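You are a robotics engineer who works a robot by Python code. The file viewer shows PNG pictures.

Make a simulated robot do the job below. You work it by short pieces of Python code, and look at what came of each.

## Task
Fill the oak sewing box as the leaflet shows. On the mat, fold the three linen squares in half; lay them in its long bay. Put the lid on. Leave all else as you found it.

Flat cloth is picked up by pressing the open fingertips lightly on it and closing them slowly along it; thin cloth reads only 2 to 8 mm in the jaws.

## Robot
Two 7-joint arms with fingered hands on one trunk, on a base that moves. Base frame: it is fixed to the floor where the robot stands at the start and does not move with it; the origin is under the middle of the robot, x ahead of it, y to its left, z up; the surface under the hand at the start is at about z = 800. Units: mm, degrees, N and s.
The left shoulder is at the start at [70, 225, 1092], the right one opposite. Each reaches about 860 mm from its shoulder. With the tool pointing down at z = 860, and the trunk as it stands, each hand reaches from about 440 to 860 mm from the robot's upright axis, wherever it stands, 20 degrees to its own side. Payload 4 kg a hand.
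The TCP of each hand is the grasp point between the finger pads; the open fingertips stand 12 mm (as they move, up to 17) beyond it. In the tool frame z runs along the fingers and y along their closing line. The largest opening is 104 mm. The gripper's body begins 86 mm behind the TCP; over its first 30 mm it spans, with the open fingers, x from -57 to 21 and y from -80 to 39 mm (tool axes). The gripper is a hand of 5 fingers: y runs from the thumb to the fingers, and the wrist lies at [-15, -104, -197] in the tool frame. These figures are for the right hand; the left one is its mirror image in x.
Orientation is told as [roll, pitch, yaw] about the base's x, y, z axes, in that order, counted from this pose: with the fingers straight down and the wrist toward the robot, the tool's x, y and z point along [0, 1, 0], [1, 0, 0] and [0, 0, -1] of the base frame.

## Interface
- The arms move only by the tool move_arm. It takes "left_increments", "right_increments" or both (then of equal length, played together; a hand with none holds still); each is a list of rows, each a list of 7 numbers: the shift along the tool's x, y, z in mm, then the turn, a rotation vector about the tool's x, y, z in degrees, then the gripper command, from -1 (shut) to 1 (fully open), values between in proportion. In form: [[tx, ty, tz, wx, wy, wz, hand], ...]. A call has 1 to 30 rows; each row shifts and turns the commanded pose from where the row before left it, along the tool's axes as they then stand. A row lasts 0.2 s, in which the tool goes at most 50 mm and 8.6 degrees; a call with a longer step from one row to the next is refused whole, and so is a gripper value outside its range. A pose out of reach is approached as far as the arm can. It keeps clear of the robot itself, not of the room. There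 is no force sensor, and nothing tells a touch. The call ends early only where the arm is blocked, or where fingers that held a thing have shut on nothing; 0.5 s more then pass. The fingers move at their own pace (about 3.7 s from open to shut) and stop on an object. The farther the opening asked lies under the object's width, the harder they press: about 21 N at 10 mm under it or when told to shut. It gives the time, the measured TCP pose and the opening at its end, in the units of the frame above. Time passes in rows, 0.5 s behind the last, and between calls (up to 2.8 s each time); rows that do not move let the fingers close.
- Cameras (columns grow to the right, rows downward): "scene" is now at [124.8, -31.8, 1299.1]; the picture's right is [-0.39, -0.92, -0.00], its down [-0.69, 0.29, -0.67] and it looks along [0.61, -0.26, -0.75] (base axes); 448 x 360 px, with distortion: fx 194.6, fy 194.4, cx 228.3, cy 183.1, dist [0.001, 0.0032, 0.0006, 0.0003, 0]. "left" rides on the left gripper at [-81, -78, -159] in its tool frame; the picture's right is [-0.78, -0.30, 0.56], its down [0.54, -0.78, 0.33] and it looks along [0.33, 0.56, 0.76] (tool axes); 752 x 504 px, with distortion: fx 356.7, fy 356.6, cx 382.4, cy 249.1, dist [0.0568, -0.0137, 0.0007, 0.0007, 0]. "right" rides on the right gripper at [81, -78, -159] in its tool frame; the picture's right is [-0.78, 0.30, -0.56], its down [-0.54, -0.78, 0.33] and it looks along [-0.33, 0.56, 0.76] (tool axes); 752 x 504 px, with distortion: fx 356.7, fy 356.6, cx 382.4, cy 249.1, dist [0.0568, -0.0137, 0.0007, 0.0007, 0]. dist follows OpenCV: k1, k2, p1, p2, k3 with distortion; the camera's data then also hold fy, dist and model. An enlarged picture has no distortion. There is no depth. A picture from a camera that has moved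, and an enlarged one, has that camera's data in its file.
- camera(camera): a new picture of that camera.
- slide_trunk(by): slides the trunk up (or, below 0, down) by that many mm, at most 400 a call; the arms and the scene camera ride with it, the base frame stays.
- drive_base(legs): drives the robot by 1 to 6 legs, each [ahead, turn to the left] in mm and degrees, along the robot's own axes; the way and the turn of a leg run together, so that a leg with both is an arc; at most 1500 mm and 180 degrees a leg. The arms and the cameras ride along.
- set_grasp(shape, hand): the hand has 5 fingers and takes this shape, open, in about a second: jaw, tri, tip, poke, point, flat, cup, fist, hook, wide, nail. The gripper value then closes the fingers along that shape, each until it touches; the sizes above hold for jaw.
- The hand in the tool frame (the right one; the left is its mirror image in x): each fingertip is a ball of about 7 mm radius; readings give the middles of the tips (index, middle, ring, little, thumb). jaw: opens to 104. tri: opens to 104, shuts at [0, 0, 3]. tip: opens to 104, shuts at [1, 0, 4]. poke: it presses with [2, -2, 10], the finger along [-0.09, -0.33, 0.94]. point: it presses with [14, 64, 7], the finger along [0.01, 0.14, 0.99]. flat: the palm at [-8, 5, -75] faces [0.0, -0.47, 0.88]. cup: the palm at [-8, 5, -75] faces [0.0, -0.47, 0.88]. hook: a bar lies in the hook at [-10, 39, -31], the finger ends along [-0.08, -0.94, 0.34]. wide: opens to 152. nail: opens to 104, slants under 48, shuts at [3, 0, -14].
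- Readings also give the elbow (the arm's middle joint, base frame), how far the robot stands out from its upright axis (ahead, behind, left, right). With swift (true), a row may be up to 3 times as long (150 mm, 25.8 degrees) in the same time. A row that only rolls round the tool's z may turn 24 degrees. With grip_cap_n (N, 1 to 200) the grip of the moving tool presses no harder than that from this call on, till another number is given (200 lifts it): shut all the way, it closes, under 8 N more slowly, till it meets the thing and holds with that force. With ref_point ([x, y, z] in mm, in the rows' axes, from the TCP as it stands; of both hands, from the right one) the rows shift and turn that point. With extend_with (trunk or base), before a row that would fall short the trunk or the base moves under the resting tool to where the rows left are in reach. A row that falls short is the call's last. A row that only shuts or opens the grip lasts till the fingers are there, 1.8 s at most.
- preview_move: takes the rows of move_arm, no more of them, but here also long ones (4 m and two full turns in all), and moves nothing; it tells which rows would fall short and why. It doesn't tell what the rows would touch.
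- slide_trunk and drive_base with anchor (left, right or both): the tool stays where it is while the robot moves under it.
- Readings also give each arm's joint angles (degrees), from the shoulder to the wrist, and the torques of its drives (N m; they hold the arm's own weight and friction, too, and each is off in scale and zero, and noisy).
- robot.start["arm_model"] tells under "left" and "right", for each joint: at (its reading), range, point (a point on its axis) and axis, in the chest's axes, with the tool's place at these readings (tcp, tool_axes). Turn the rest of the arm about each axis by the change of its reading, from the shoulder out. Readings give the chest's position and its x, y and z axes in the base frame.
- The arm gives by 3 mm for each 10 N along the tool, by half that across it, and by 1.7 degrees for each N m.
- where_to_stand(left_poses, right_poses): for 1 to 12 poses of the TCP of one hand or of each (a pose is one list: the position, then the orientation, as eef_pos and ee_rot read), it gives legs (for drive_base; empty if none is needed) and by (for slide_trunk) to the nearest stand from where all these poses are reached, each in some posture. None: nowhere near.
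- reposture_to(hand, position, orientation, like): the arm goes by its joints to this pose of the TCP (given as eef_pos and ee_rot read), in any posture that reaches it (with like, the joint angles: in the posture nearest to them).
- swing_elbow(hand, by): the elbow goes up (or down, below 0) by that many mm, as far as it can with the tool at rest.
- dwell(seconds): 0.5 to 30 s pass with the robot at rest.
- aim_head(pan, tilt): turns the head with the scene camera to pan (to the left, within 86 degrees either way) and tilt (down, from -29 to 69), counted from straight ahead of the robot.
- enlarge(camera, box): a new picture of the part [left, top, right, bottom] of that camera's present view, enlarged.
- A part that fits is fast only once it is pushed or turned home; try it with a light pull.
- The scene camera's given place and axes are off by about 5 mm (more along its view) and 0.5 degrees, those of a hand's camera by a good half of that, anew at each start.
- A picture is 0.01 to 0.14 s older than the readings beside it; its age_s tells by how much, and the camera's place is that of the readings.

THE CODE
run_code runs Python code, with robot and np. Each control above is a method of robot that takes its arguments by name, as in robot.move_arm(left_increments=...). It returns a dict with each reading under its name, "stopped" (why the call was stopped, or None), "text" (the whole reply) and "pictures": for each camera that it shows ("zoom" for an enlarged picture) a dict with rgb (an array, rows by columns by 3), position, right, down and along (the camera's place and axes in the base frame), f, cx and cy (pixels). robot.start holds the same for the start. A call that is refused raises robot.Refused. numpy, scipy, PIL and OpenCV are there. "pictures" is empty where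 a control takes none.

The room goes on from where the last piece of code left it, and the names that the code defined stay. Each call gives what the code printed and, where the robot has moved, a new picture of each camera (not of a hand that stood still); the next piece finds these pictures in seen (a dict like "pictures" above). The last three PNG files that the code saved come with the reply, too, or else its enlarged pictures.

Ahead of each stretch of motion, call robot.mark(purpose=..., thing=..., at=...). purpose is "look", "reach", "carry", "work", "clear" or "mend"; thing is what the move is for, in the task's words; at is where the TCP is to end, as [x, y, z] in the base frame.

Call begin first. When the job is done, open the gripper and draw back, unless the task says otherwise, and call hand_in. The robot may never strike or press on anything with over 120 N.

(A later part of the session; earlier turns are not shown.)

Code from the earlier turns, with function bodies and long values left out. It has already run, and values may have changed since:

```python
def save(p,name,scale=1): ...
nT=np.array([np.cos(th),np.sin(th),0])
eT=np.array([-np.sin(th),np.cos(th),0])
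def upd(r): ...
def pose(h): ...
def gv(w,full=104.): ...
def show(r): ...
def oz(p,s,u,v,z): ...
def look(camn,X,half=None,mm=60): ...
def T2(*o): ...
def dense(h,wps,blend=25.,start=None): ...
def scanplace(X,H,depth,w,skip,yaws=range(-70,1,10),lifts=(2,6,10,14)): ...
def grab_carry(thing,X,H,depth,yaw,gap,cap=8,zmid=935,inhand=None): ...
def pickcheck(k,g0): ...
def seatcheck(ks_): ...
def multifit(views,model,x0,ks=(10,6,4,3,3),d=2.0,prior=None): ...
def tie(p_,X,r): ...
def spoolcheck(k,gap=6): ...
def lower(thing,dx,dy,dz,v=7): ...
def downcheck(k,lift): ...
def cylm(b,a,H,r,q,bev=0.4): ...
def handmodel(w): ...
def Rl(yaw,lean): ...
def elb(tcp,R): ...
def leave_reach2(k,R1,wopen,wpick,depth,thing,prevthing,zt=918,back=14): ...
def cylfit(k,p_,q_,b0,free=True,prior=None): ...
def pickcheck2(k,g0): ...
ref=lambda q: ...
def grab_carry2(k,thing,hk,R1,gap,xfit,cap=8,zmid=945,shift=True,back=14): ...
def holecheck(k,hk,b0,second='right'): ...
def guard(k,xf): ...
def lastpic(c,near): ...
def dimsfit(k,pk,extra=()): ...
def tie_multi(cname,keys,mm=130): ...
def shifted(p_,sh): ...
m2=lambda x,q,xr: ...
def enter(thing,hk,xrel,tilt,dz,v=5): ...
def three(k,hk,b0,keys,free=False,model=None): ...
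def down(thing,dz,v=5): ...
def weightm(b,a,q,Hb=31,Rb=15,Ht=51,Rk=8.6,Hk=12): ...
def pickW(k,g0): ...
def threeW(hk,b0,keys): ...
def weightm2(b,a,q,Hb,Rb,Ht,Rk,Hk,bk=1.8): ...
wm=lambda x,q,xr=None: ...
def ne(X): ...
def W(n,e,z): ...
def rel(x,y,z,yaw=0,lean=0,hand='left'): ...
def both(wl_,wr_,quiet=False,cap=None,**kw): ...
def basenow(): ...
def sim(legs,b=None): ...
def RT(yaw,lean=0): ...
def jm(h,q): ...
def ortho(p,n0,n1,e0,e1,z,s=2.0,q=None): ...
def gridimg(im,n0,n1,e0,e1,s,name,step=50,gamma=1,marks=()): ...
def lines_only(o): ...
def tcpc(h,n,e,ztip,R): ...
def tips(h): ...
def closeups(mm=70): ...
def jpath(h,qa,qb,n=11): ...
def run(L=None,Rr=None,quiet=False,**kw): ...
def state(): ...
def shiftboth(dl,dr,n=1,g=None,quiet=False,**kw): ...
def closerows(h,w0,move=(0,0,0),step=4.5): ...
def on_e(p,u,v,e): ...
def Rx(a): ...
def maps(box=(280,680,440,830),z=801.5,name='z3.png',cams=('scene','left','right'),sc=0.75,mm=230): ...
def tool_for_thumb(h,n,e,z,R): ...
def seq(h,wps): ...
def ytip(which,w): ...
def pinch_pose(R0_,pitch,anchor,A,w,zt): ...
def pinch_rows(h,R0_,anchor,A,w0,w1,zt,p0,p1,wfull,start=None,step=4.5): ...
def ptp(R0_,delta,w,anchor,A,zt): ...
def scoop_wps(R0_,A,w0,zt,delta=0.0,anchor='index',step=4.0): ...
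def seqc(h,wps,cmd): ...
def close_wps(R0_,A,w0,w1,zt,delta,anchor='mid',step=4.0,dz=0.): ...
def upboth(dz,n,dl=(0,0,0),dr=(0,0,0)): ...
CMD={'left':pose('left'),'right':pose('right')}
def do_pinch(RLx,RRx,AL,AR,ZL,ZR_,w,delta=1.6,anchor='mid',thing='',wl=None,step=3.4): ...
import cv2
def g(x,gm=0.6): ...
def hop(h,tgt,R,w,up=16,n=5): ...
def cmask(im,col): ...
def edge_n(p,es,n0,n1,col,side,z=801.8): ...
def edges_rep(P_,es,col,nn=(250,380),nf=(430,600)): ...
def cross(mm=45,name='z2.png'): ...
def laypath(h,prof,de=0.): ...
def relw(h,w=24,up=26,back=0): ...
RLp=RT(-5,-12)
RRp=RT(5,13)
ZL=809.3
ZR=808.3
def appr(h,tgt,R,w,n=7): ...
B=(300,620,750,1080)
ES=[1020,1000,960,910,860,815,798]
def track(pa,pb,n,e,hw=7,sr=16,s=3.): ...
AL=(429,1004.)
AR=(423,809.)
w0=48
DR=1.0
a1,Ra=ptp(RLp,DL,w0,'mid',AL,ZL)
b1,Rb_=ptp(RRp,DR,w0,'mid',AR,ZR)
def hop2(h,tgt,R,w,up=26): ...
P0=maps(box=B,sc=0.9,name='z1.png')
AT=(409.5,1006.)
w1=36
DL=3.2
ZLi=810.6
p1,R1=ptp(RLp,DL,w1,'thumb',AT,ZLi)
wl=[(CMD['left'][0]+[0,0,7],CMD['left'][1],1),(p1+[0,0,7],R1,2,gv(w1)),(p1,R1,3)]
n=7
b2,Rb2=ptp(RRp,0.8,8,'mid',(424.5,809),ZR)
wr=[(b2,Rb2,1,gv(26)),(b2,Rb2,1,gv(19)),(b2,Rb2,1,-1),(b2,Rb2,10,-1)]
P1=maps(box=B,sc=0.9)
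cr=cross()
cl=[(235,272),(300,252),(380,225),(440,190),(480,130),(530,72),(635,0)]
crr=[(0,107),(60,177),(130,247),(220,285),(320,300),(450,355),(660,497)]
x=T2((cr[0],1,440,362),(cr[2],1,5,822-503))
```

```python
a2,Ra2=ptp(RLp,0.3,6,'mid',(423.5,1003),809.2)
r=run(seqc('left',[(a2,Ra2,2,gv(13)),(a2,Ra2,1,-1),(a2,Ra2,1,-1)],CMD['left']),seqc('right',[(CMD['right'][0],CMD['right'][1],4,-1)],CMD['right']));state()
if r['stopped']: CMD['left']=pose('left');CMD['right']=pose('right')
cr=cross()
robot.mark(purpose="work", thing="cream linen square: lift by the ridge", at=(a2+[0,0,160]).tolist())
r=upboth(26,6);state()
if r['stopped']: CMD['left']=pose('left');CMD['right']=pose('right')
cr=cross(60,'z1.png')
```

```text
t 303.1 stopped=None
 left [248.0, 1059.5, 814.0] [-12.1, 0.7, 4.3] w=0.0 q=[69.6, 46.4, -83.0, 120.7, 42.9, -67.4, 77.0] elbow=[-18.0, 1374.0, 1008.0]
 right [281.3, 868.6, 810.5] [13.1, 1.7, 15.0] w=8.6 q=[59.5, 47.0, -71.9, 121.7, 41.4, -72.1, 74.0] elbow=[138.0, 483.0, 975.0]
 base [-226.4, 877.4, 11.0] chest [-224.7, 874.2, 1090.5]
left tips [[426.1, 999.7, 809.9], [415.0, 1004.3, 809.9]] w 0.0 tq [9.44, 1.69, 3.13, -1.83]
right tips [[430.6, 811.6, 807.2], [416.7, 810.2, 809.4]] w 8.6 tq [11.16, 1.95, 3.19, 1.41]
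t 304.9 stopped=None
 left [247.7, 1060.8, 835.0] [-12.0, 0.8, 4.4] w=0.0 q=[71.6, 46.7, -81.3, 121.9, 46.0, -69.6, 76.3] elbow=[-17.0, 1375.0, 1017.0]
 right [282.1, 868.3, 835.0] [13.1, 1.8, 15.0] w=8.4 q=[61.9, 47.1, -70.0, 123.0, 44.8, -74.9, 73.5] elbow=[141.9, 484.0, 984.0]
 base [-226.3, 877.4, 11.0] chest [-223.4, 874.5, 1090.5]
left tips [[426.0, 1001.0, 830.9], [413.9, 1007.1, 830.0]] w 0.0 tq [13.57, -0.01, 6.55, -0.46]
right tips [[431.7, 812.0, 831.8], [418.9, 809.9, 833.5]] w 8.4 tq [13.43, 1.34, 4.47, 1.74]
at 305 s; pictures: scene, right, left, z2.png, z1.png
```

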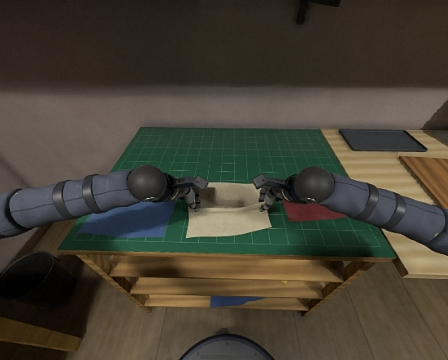

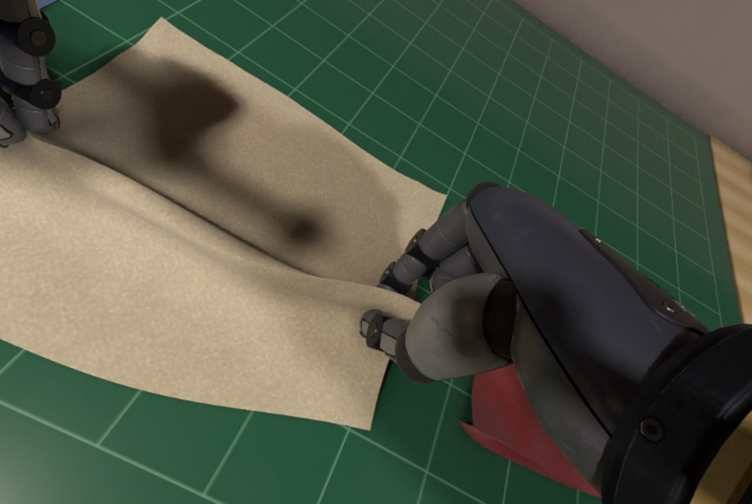

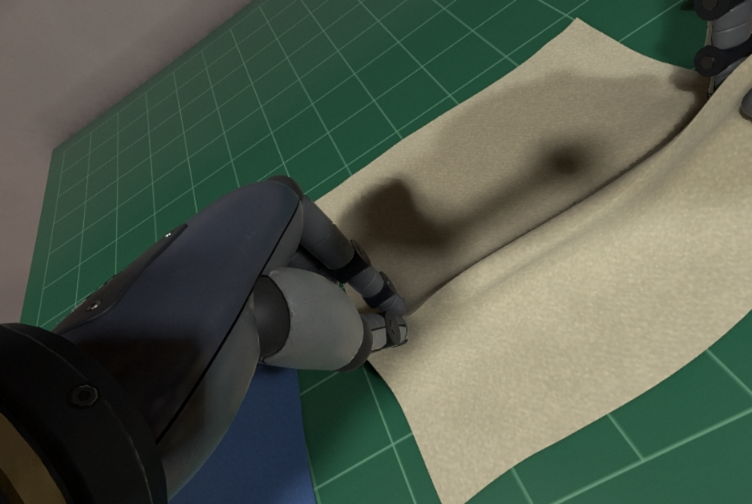

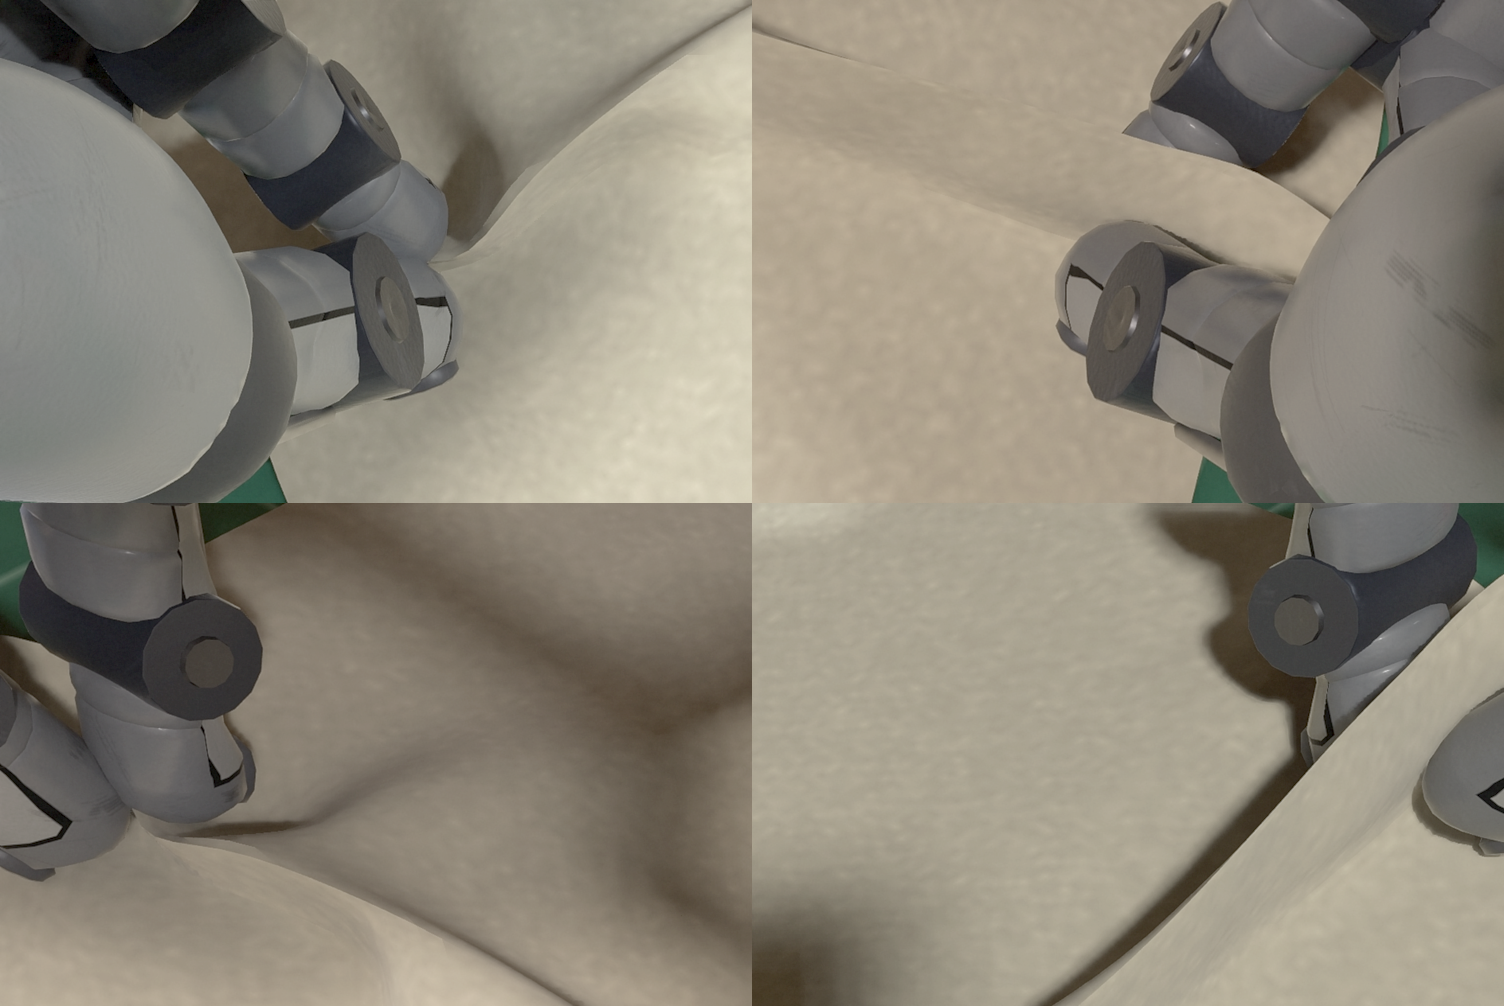

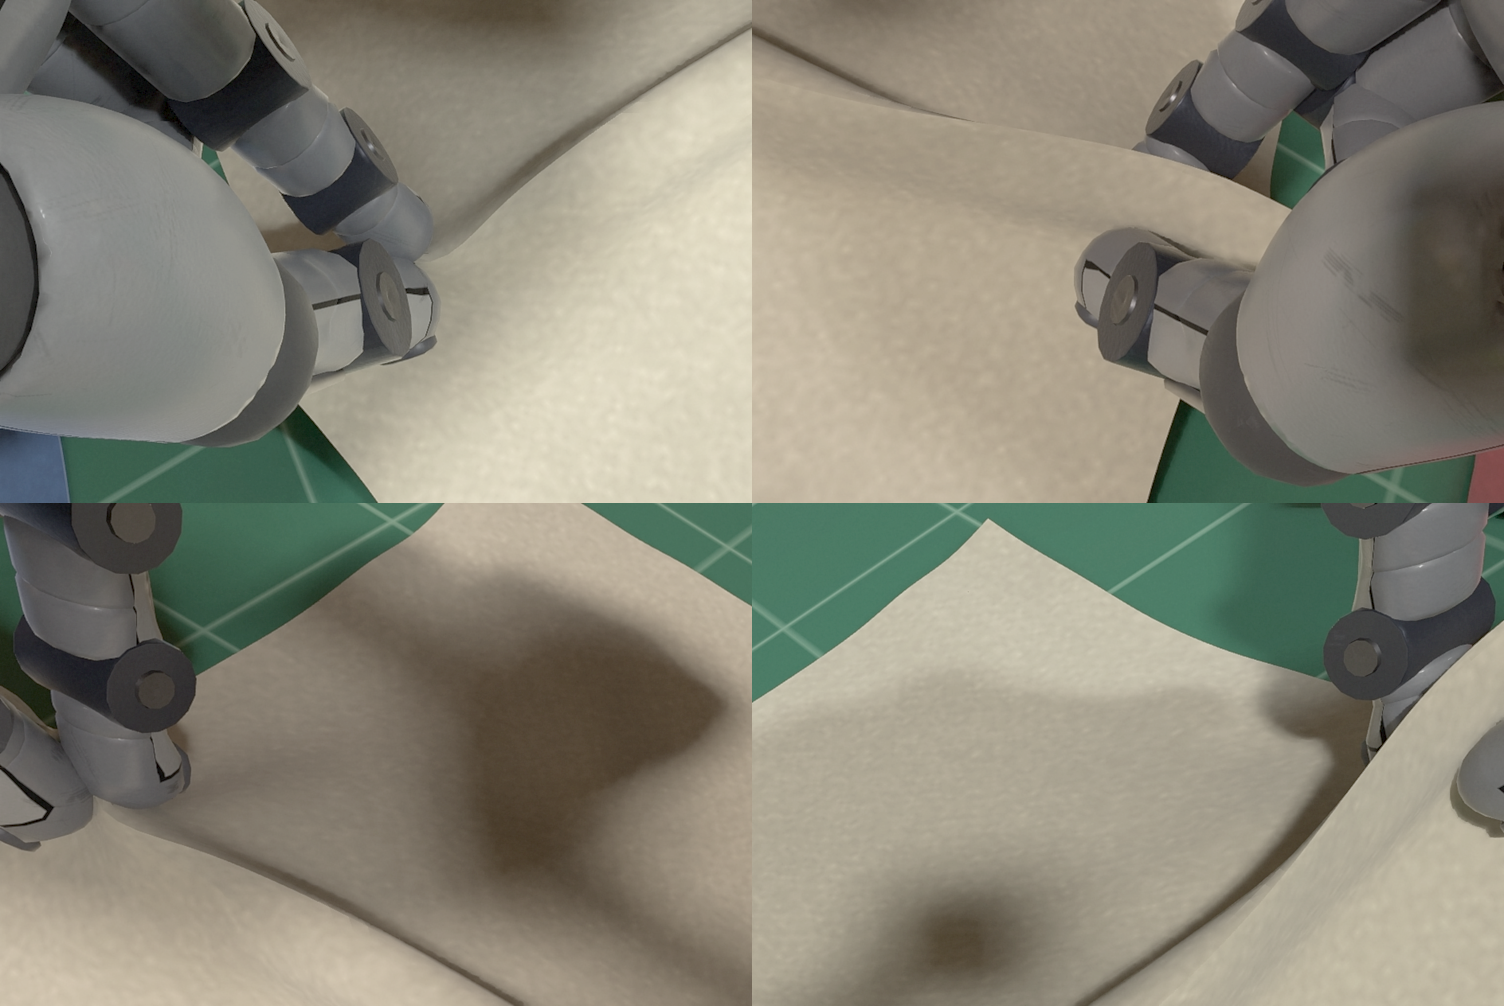

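```python
def to(h,n,z,k,de=0.):
    c0=ne(CMD[h][0]);return (W(n,c0[1]+de,z),CMD[h][1],k)
wl=[to('left',418,890,6),to('left',400,935,5,.5),to('left',362,968,5,1)];wr=[to('right',421,889,6),to('right',400,934,5,-.5),to('right',362,967,5,-1)]
r=run(seqc('left',wl,CMD['left']),seqc('right',wr,CMD['right']));state()
if r['stopped']: CMD['left']=pose('left');CMD['right']=pose('right')
sc=look('scene',W(362,910,880),mm=190);save(cv2.resize(g(sc,.8),None,fx=2,fy=2,interpolation=cv2.INTER_CUBIC),'z1.png',1.0)
```

```text
t 308.6 stopped=None
 left [187.1, 1051.2, 967.0] [-12.0, 0.7, 4.4] w=0.0 q=[87.1, 48.8, -71.7, 134.0, 66.4, -84.8, 81.1] elbow=[-16.0, 1385.0, 1086.0]
 right [220.2, 857.0, 967.3] [13.1, 1.8, 14.9] w=8.4 q=[76.6, 47.3, -59.6, 135.2, 64.7, -92.8, 80.6] elbow=[161.0, 485.0, 1047.0]
 base [-226.3, 877.4, 11.0] chest [-223.4, 874.6, 1091.5]
left tips [[364.6, 1001.8, 962.9], [352.5, 1007.9, 962.0]] w 0.0 tq [11.87, -1.21, 5.93, -3.27]
right tips [[368.8, 811.3, 964.1], [355.9, 809.2, 965.8]] w 8.4 tq [12.74, 1.15, 3.52, -0.57]
at 309 s; pictures: scene, right, left, z1.png
```

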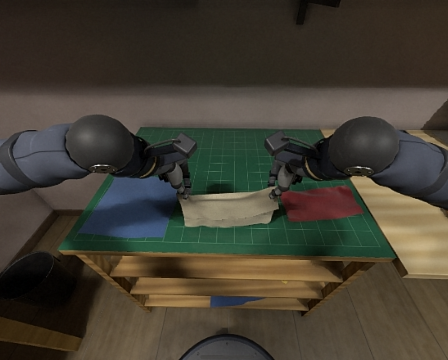

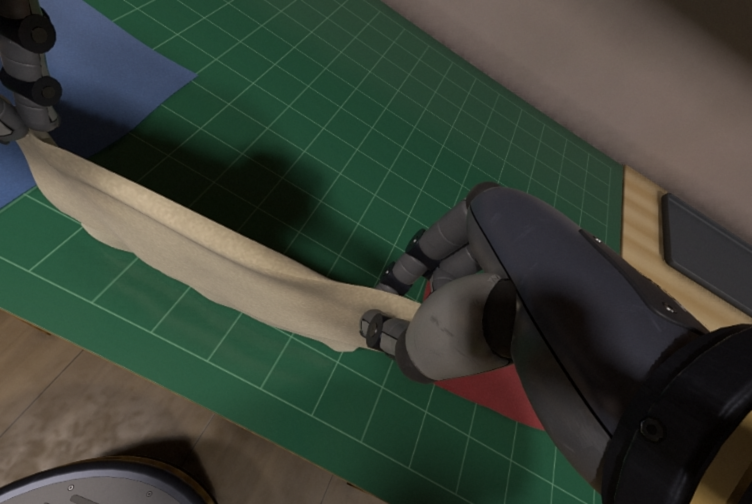

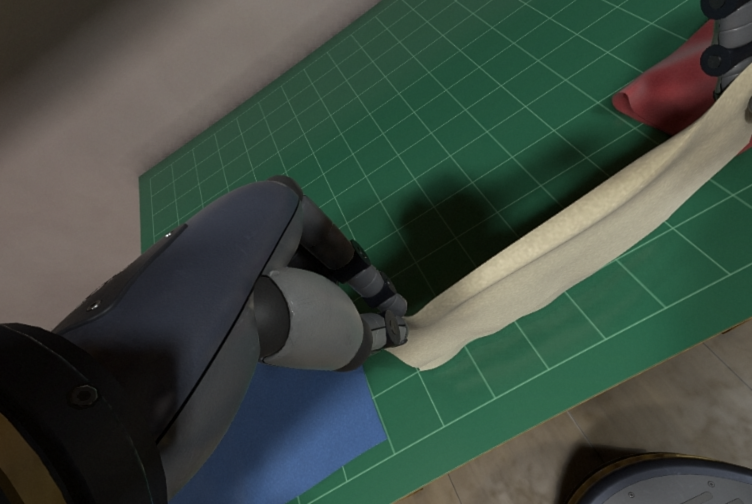

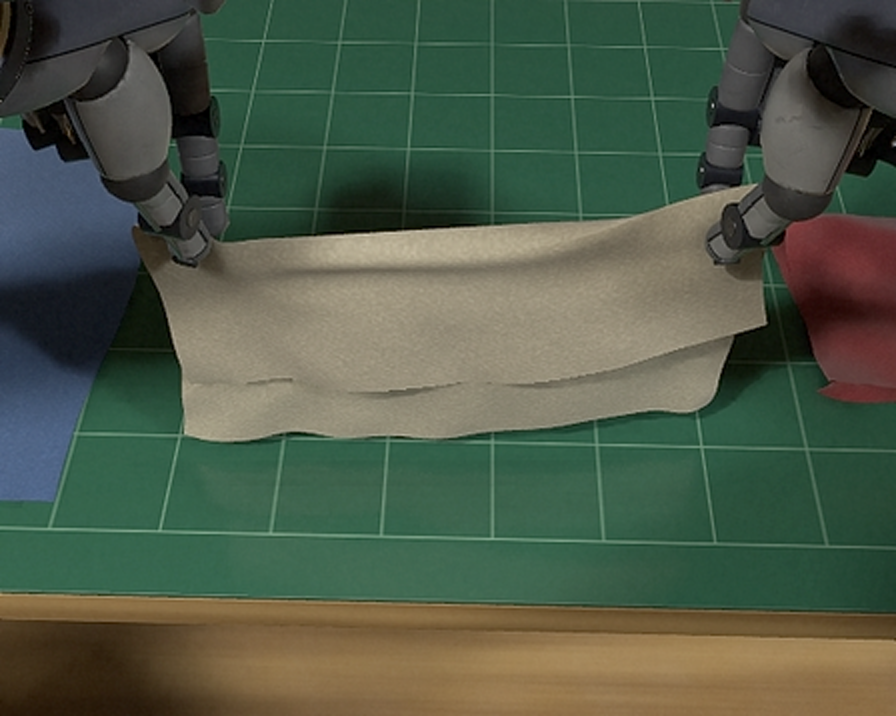

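```python
z1=look('right',W(365,1010,810),mm=70);z2=look('left',W(365,810,815),mm=70);z3=look('left',W(365,1010,810),mm=70);z4=look('right',W(365,810,815),mm=70)
A=[cv2.resize(g(x,.7),(752,503)) for x in (z3,z4,z1,z2)];save(np.vstack([np.hstack(A[:2]),np.hstack(A[2:])]),'z1.png',1.0)
s1=look('scene',W(365,1000,815),mm=70);s2=look('scene',W(365,820,815),mm=70)
save(np.hstack([cv2.resize(g(x,.8),None,fx=1.6,fy=1.6,interpolation=cv2.INTER_CUBIC) for x in (s1,s2)]),'z2.png',1.0)
for z in (802,810,820,830): print(z,[ne(oz(sc,2,u,v,z)).round(0)[:2].tolist() for u,v in ((186,433),(240,441),(440,438),(700,411))])
```

```text
802 [[372.0, 1036.0], [368.0, 1010.0], [373.0, 914.0], [392.0, 788.0]]
810 [[367.0, 1034.0], [363.0, 1008.0], [367.0, 914.0], [386.0, 790.0]]
820 [[360.0, 1031.0], [357.0, 1006.0], [361.0, 914.0], [380.0, 792.0]]
830 [[354.0, 1029.0], [350.0, 1004.0], [355.0, 914.0], [373.0, 795.0]]
at 310 s; pictures: z1.png, z2.png
```

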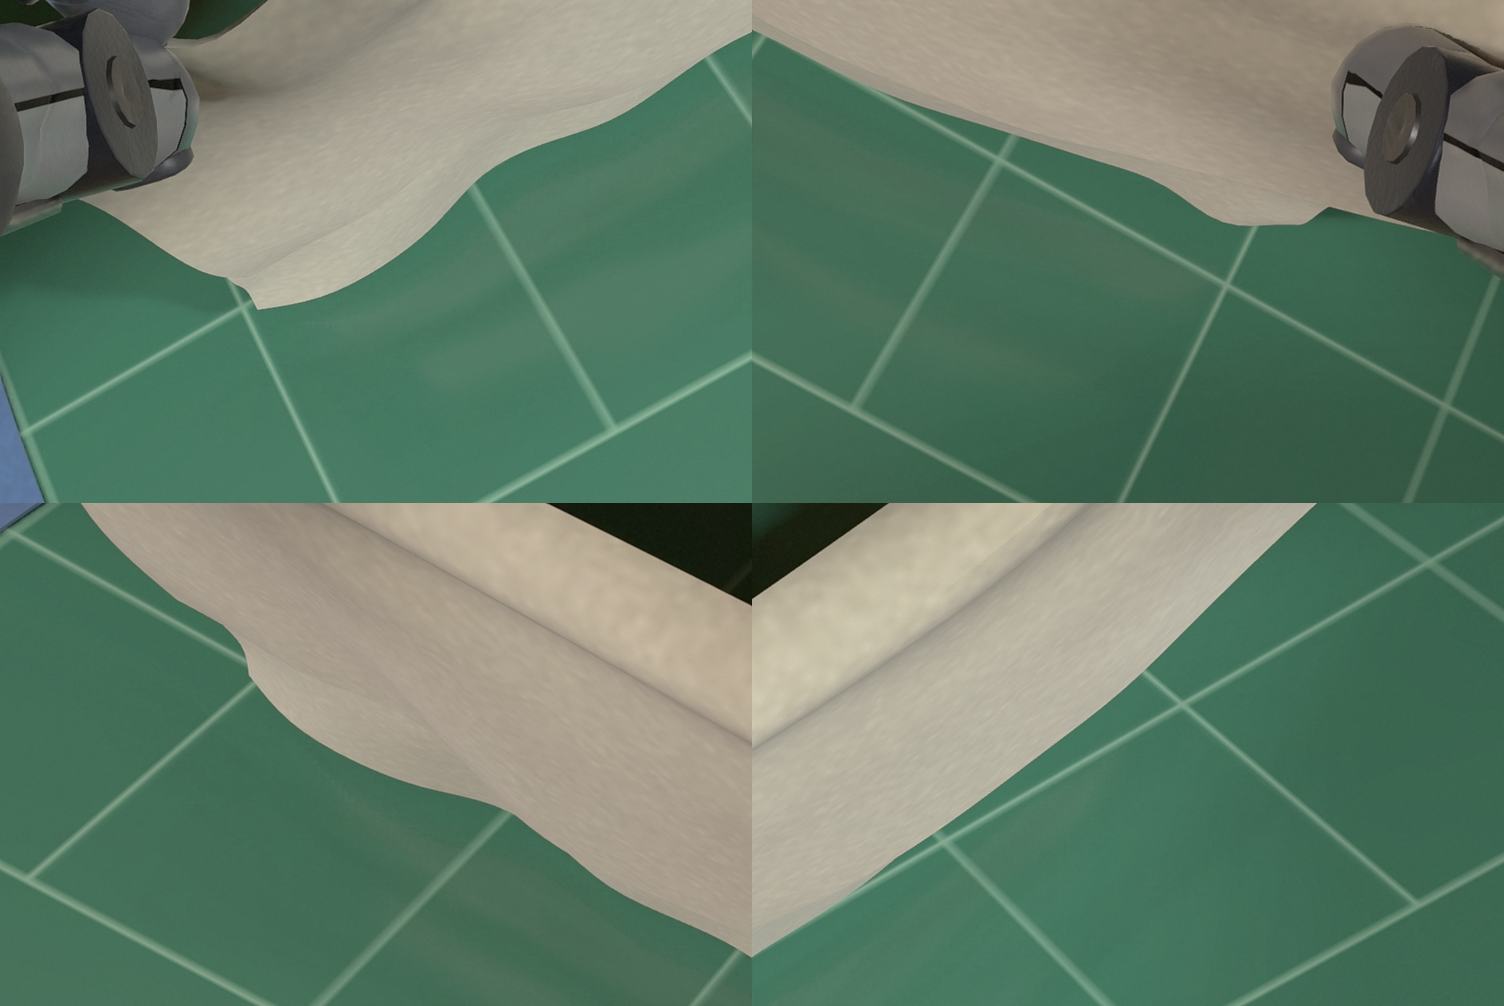

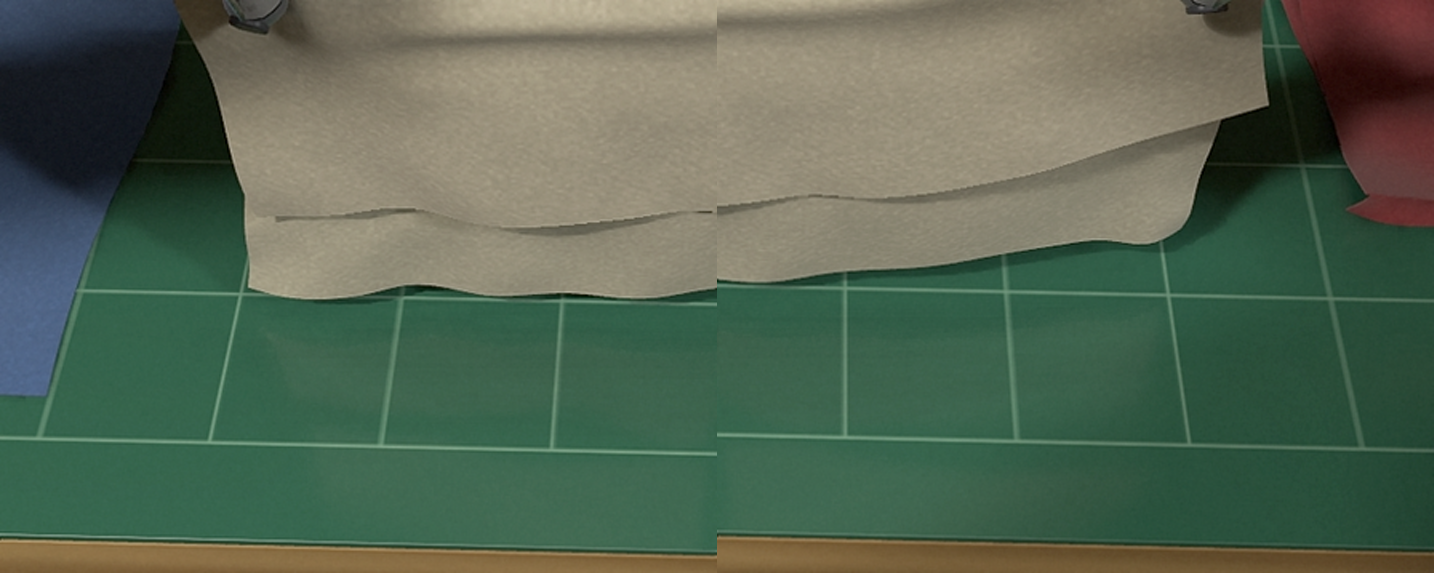

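```python
prof=[(372,959,1,0),(400,940,2,0),(514,830,9,.6),(530,820,3,1)]
wl=[to('left',n,z+.5,k,1.5*f) for n,z,k,f in prof];wr=[to('right',n,z-1.5,k,-1.5*f) for n,z,k,f in prof]
robot.mark(purpose="work", thing="cream linen square: lay it folded on the mat", at=wl[-1][0].tolist())
r=run(seqc('left',wl,CMD['left']),seqc('right',wr,CMD['right']));state()
if r['stopped']: CMD['left']=pose('left');CMD['right']=pose('right')
B=(330,600,750,1080)
P1=maps(box=B,z=803,sc=0.9)
```

```text
t 313.1 stopped=None
 left [353.0, 1080.2, 819.7] [-12.0, 0.8, 4.4] w=0.0 q=[73.0, 37.8, -81.0, 97.3, 52.1, -60.3, 62.3] elbow=[23.0, 1343.0, 1015.0]
 right [385.9, 884.6, 819.0] [13.0, 2.1, 15.1] w=8.4 q=[64.3, 38.7, -69.1, 98.9, 49.5, -66.5, 59.3] elbow=[167.0, 527.0, 981.0]
 base [-226.3, 877.4, 11.0] chest [-223.4, 874.5, 1091.3]
left tips [[532.1, 1003.0, 816.4], [521.1, 1009.6, 815.0]] w 0.0 tq [15.99, -0.33, 7.01, -0.88]
right tips [[536.7, 810.6, 815.8], [523.9, 808.5, 817.5]] w 8.4 tq [15.47, 2.04, 4.72, 2.42]
at 313 s; pictures: scene, right, left, z3.png
```

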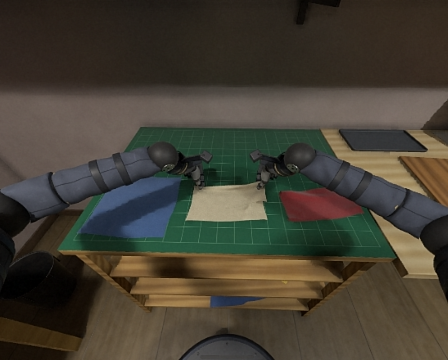

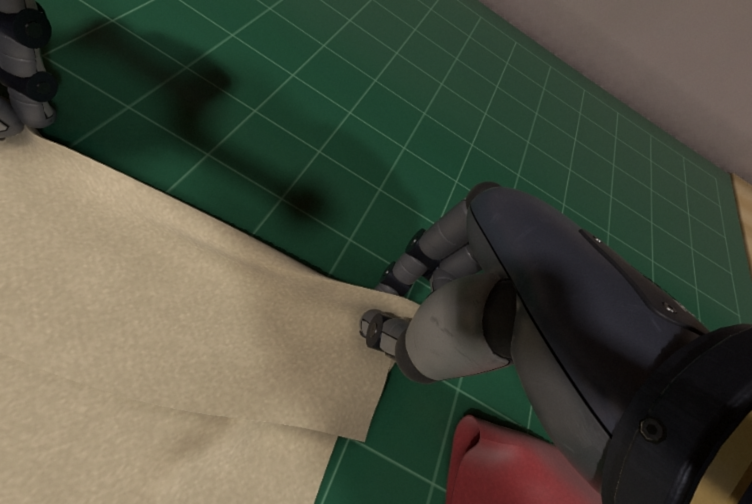

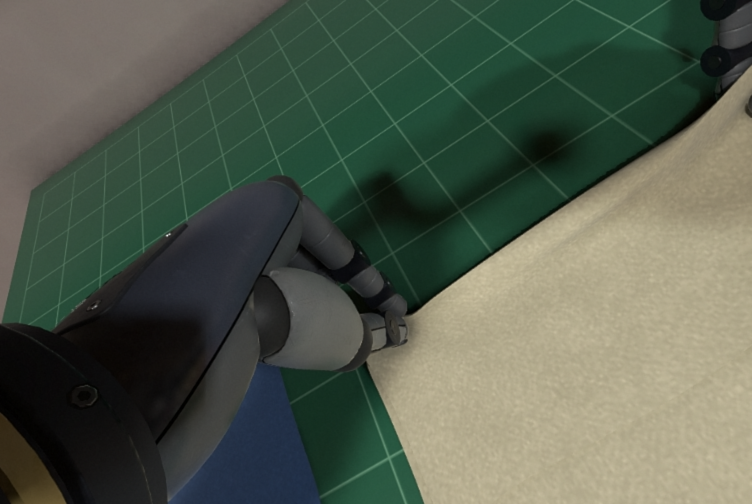

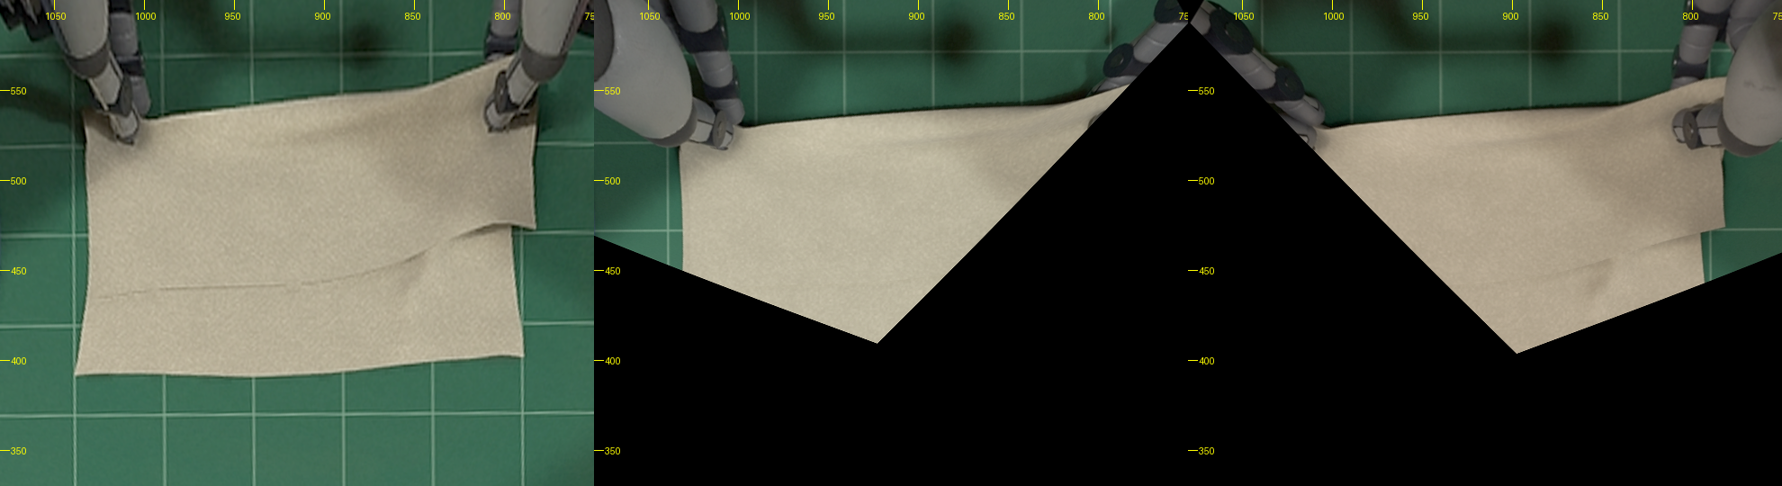

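```python
wd=26
aL,RaL=ptp(RLp,5,wd,'index',(466,1004),815.0);aR,RaR=ptp(RRp,5,wd,'index',(497,812),814.0)
dL=-43*nT+6*eT;dR=-70*nT+5*eT
def relhop(h,tgt,R):
    p,R0=CMD[h];return [(p,R0,1,gv(wd)),(p+[0,0,3],R0,2),(p+[0,0,19]-6*nT,R0,2),(tgt+[0,0,17],R,3),(tgt+[0,0,7],R,1),(tgt,R,3)]
robot.mark(purpose="work", thing="cream linen square: draw the top layer level", at=(aL+dL).tolist())
r=run(seqc('left',relhop('left',aL,RaL),CMD['left']),seqc('right',relhop('right',aR,RaR),CMD['right']));state()
if r['stopped']: raise SystemExit
P0=maps(box=B,z=803,sc=0.9,name='z1.png')
r=run(seqc('left',[(aL+dL*.7,RaL,8)],CMD['left']),seqc('right',[(aR+dR*.7,RaR,8)],CMD['right']));state()
P1=maps(box=B,z=803,sc=0.9)
```

```text
t 316.4 stopped=None
 left [271.1, 1067.9, 816.1] [-11.9, 6.6, 3.3] w=25.4 q=[72.3, 43.7, -81.9, 111.9, 54.0, -67.1, 68.4] elbow=[-3.0, 1365.0, 1017.0]
 right [334.3, 878.4, 815.0] [13.1, 6.7, 16.4] w=26.5 q=[63.6, 41.7, -70.1, 107.0, 52.4, -70.8, 62.7] elbow=[159.0, 511.0, 982.0]
 base [-226.3, 877.4, 11.0] chest [-223.7, 874.5, 1091.3]
left tips [[467.5, 1003.9, 809.6], [425.6, 1007.7, 815.6]] w 25.4 tq [12.33, -0.21, 5.68, -0.81]
right tips [[496.9, 813.5, 809.5], [456.3, 808.3, 814.9]] w 26.5 tq [13.68, 1.58, 3.88, 1.69]
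t 318.7 stopped=None
 left [240.8, 1066.8, 815.6] [-11.9, 6.8, 3.3] w=26.2 q=[71.0, 46.6, -81.7, 118.4, 52.2, -68.8, 71.7] elbow=[-18.0, 1375.0, 1015.0]
 right [285.2, 872.9, 814.3] [13.1, 6.7, 16.3] w=27.0 q=[61.0, 44.8, -70.1, 117.6, 49.0, -74.2, 69.3] elbow=[146.0, 494.0, 977.0]
 base [-226.3, 877.4, 11.0] chest [-223.5, 874.4, 1091.2]
left tips [[435.3, 1007.8, 809.5], [395.6, 1011.7, 815.2]] w 26.2 tq [11.62, 0.09, 5.03, -0.74]
right tips [[446.5, 815.2, 807.7], [406.9, 811.2, 814.2]] w 27.0 tq [12.68, 1.08, 3.61, 1.97]
at 319 s; pictures: scene, right, left, z1.png, z3.png
```

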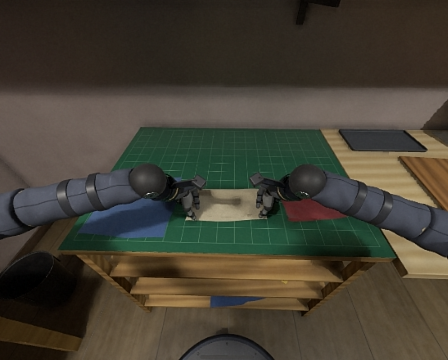

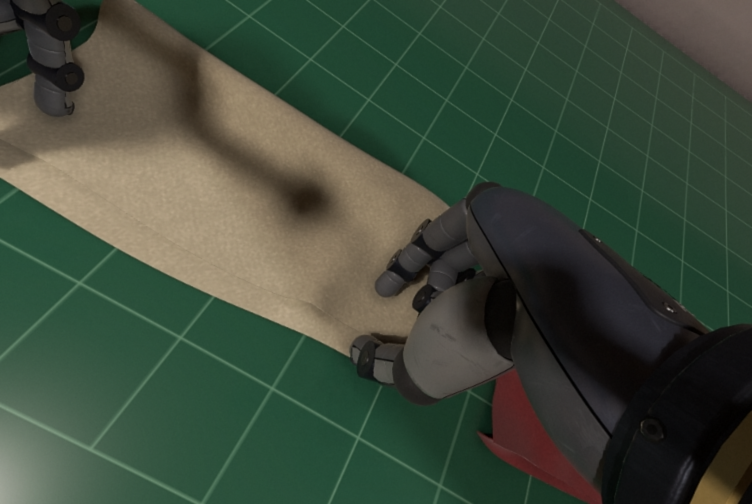

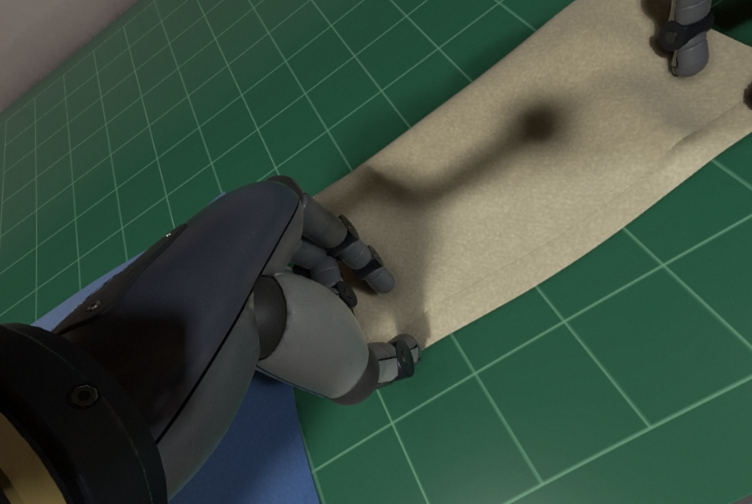

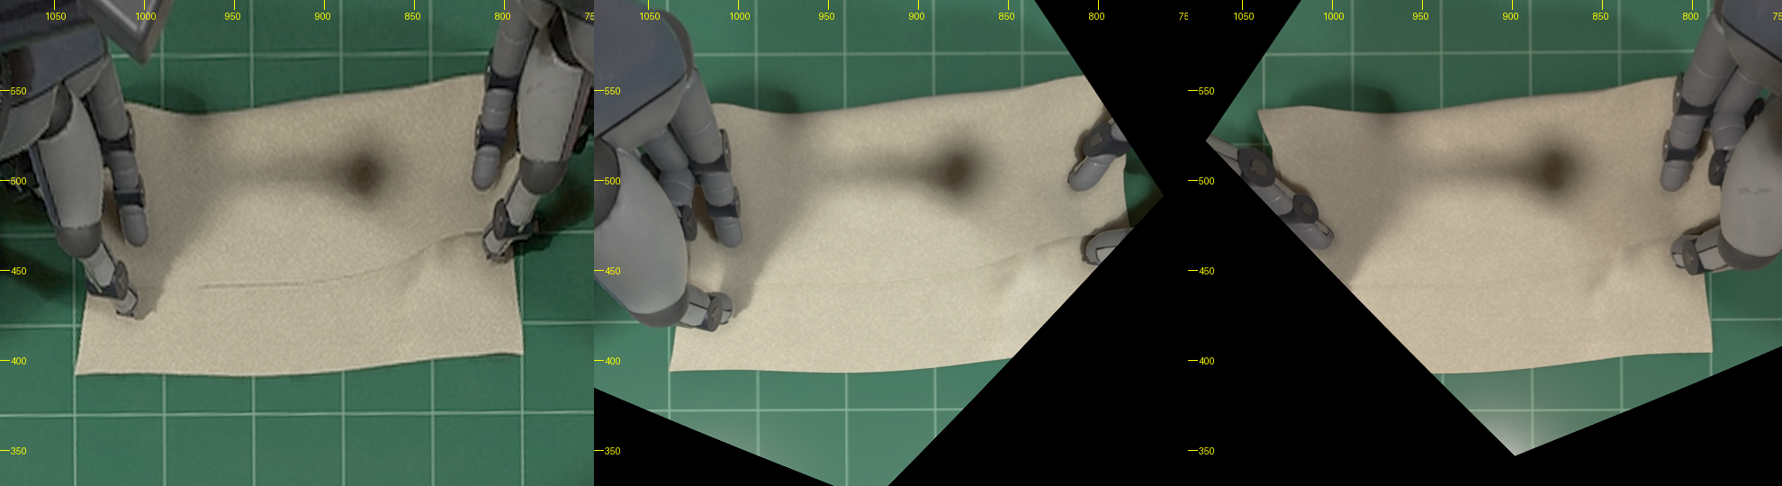

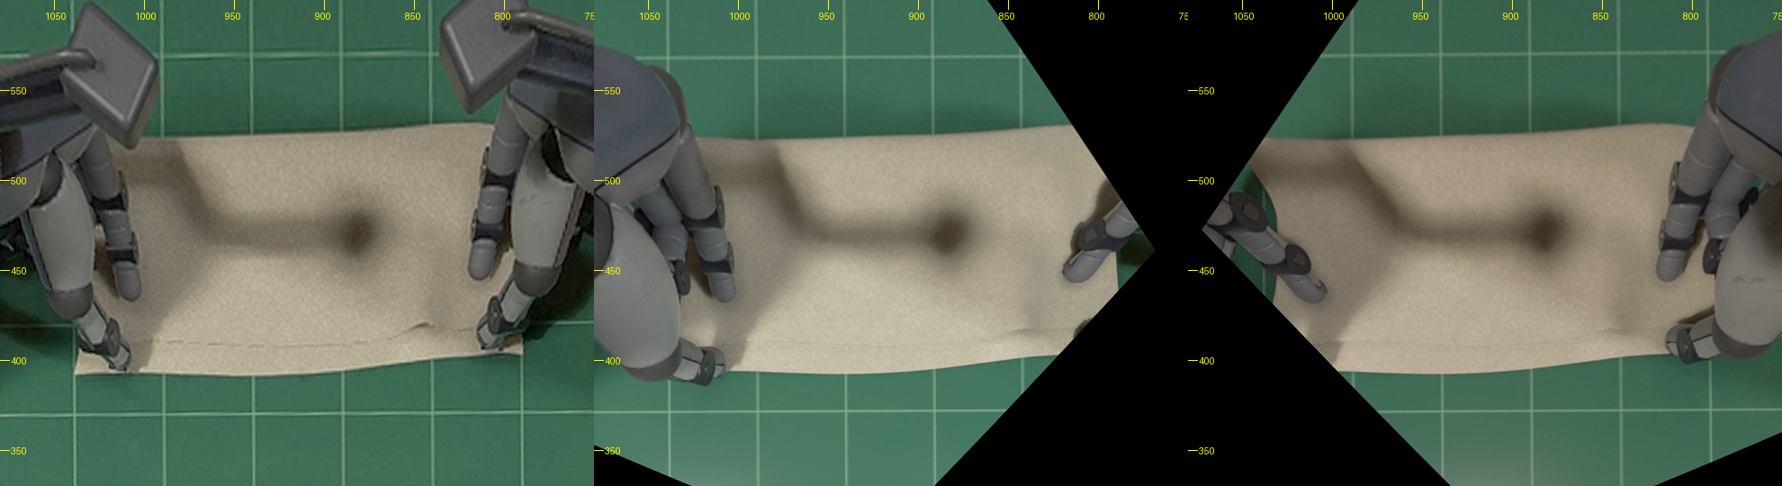

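```python
pL=aL+dL*.7-16*nT+1*eT;pR=aR+dR*.7-15*nT
r=run(seqc('left',[(pL,RaL,3)],CMD['left']),seqc('right',[(pR,RaR,3)],CMD['right']),quiet=True)
robot.mark(purpose="clear", thing="cream linen square", at=(pL+[0,0,70]).tolist())
r=run(seqc('left',[(pL+[0,0,12],RaL,2),(pL+[0,0,70]+20*nT,RaL,2)],CMD['left']),seqc('right',[(pR+[0,0,12],RaR,2),(pR+[0,0,70]+20*nT,RaR,2)],CMD['right']));state()
P1=maps(box=B,z=803,sc=0.9)
```

```text
t 321.1 stopped=None
 left [243.4, 1068.8, 885.0] [-12.0, 7.1, 3.3] w=27.3 q=[79.0, 46.7, -77.9, 119.3, 62.6, -74.8, 69.9] elbow=[-10.0, 1377.0, 1049.0]
 right [290.1, 874.4, 883.9] [13.1, 6.9, 16.4] w=27.5 q=[69.1, 44.1, -66.3, 118.2, 58.3, -81.1, 68.5] elbow=[162.0, 501.0, 1009.0]
 base [-226.4, 877.4, 11.0] chest [-223.4, 874.6, 1090.5]
left tips [[439.1, 1009.2, 878.7], [398.5, 1013.3, 884.7]] w 27.3 tq [13.74, 0.13, 6.72, -1.69]
right tips [[452.5, 815.2, 877.7], [412.0, 811.8, 883.9]] w 27.5 tq [13.63, 1.04, 4.51, 1.04]
at 321 s; pictures: scene, right, left, z3.png
```

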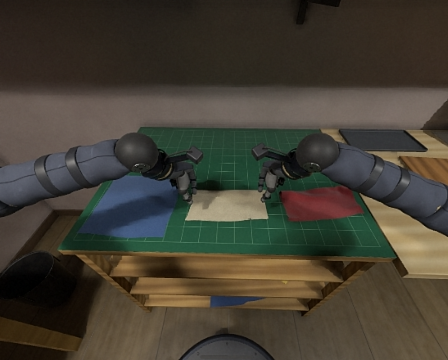

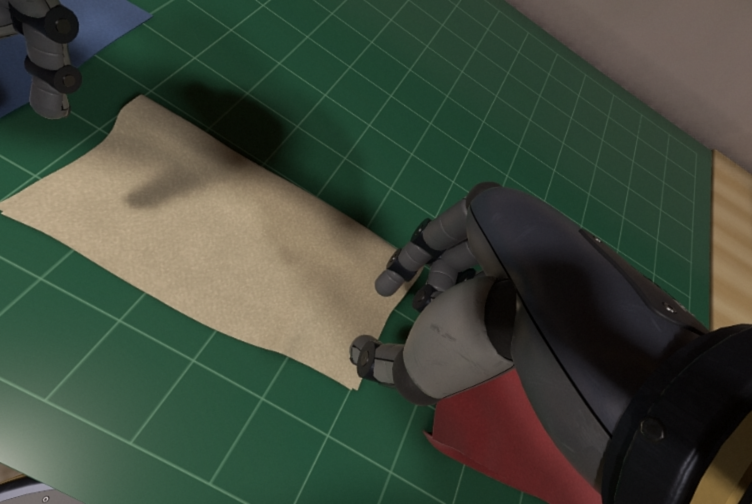

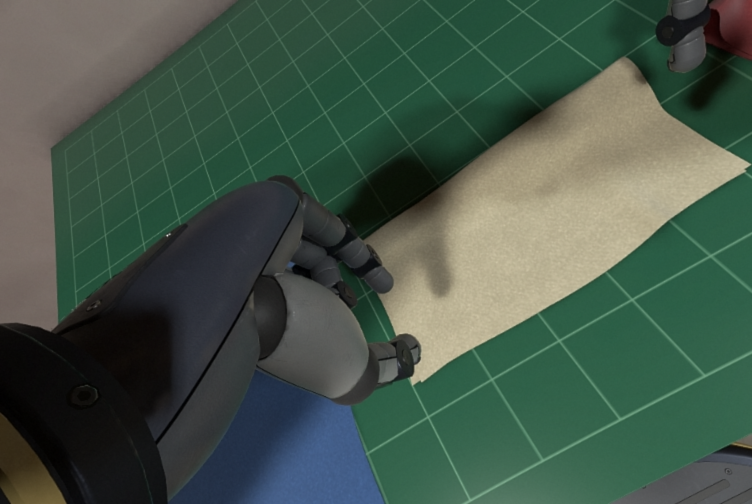

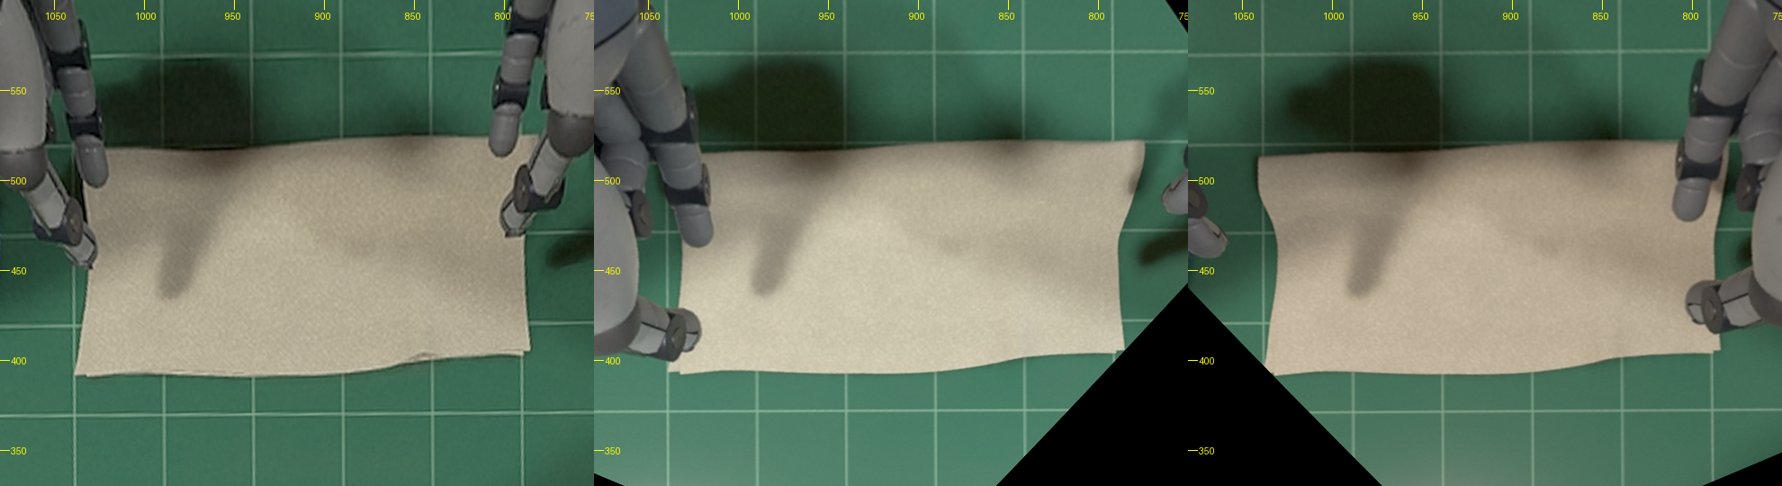

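```python
sc0=look('scene',W(460,1212,801),mm=210)
robot.mark(purpose="reach", thing="blue linen square", at=W(463,1310,850).tolist())
r=robot.drive_base(legs=[[0,23]]);upd(r);show(r);state()
CMD['left']=pose('left');CMD['right']=pose('right')
B=(300,620,1050,1380)
P0=maps(box=B,sc=0.9)
save(gridimg(ortho(sc0,*B,801.5,s=3),*B,3,None,step=25,gamma=.7),'z1.png',1.0)
```

```text
t 323.0 stopped=None
 left [130.6, 1235.7, 884.7] [-12.0, 7.0, 26.2] w=27.3 q=[79.0, 46.7, -77.8, 119.3, 62.4, -74.9, 69.9] elbow=[-223.0, 1421.0, 1049.0]
 right [249.9, 1074.8, 883.5] [13.1, 6.8, 39.4] w=27.5 q=[68.9, 44.2, -66.2, 118.2, 58.2, -80.9, 68.4] elbow=[277.0, 680.0, 1008.0]
 base [-224.1, 873.5, 33.9] chest [-223.6, 874.9, 1090.6]
left tips [[355.8, 1200.5, 878.4], [316.8, 1188.3, 884.4]] w 27.3 tq [13.82, -0.06, 6.94, -1.18]
right tips [[444.2, 1026.9, 877.4], [408.3, 1007.9, 883.4]] w 27.5 tq [13.73, 1.07, 4.07, 1.26]
at 323 s; pictures: scene, right, left, z3.png, z1.png
```

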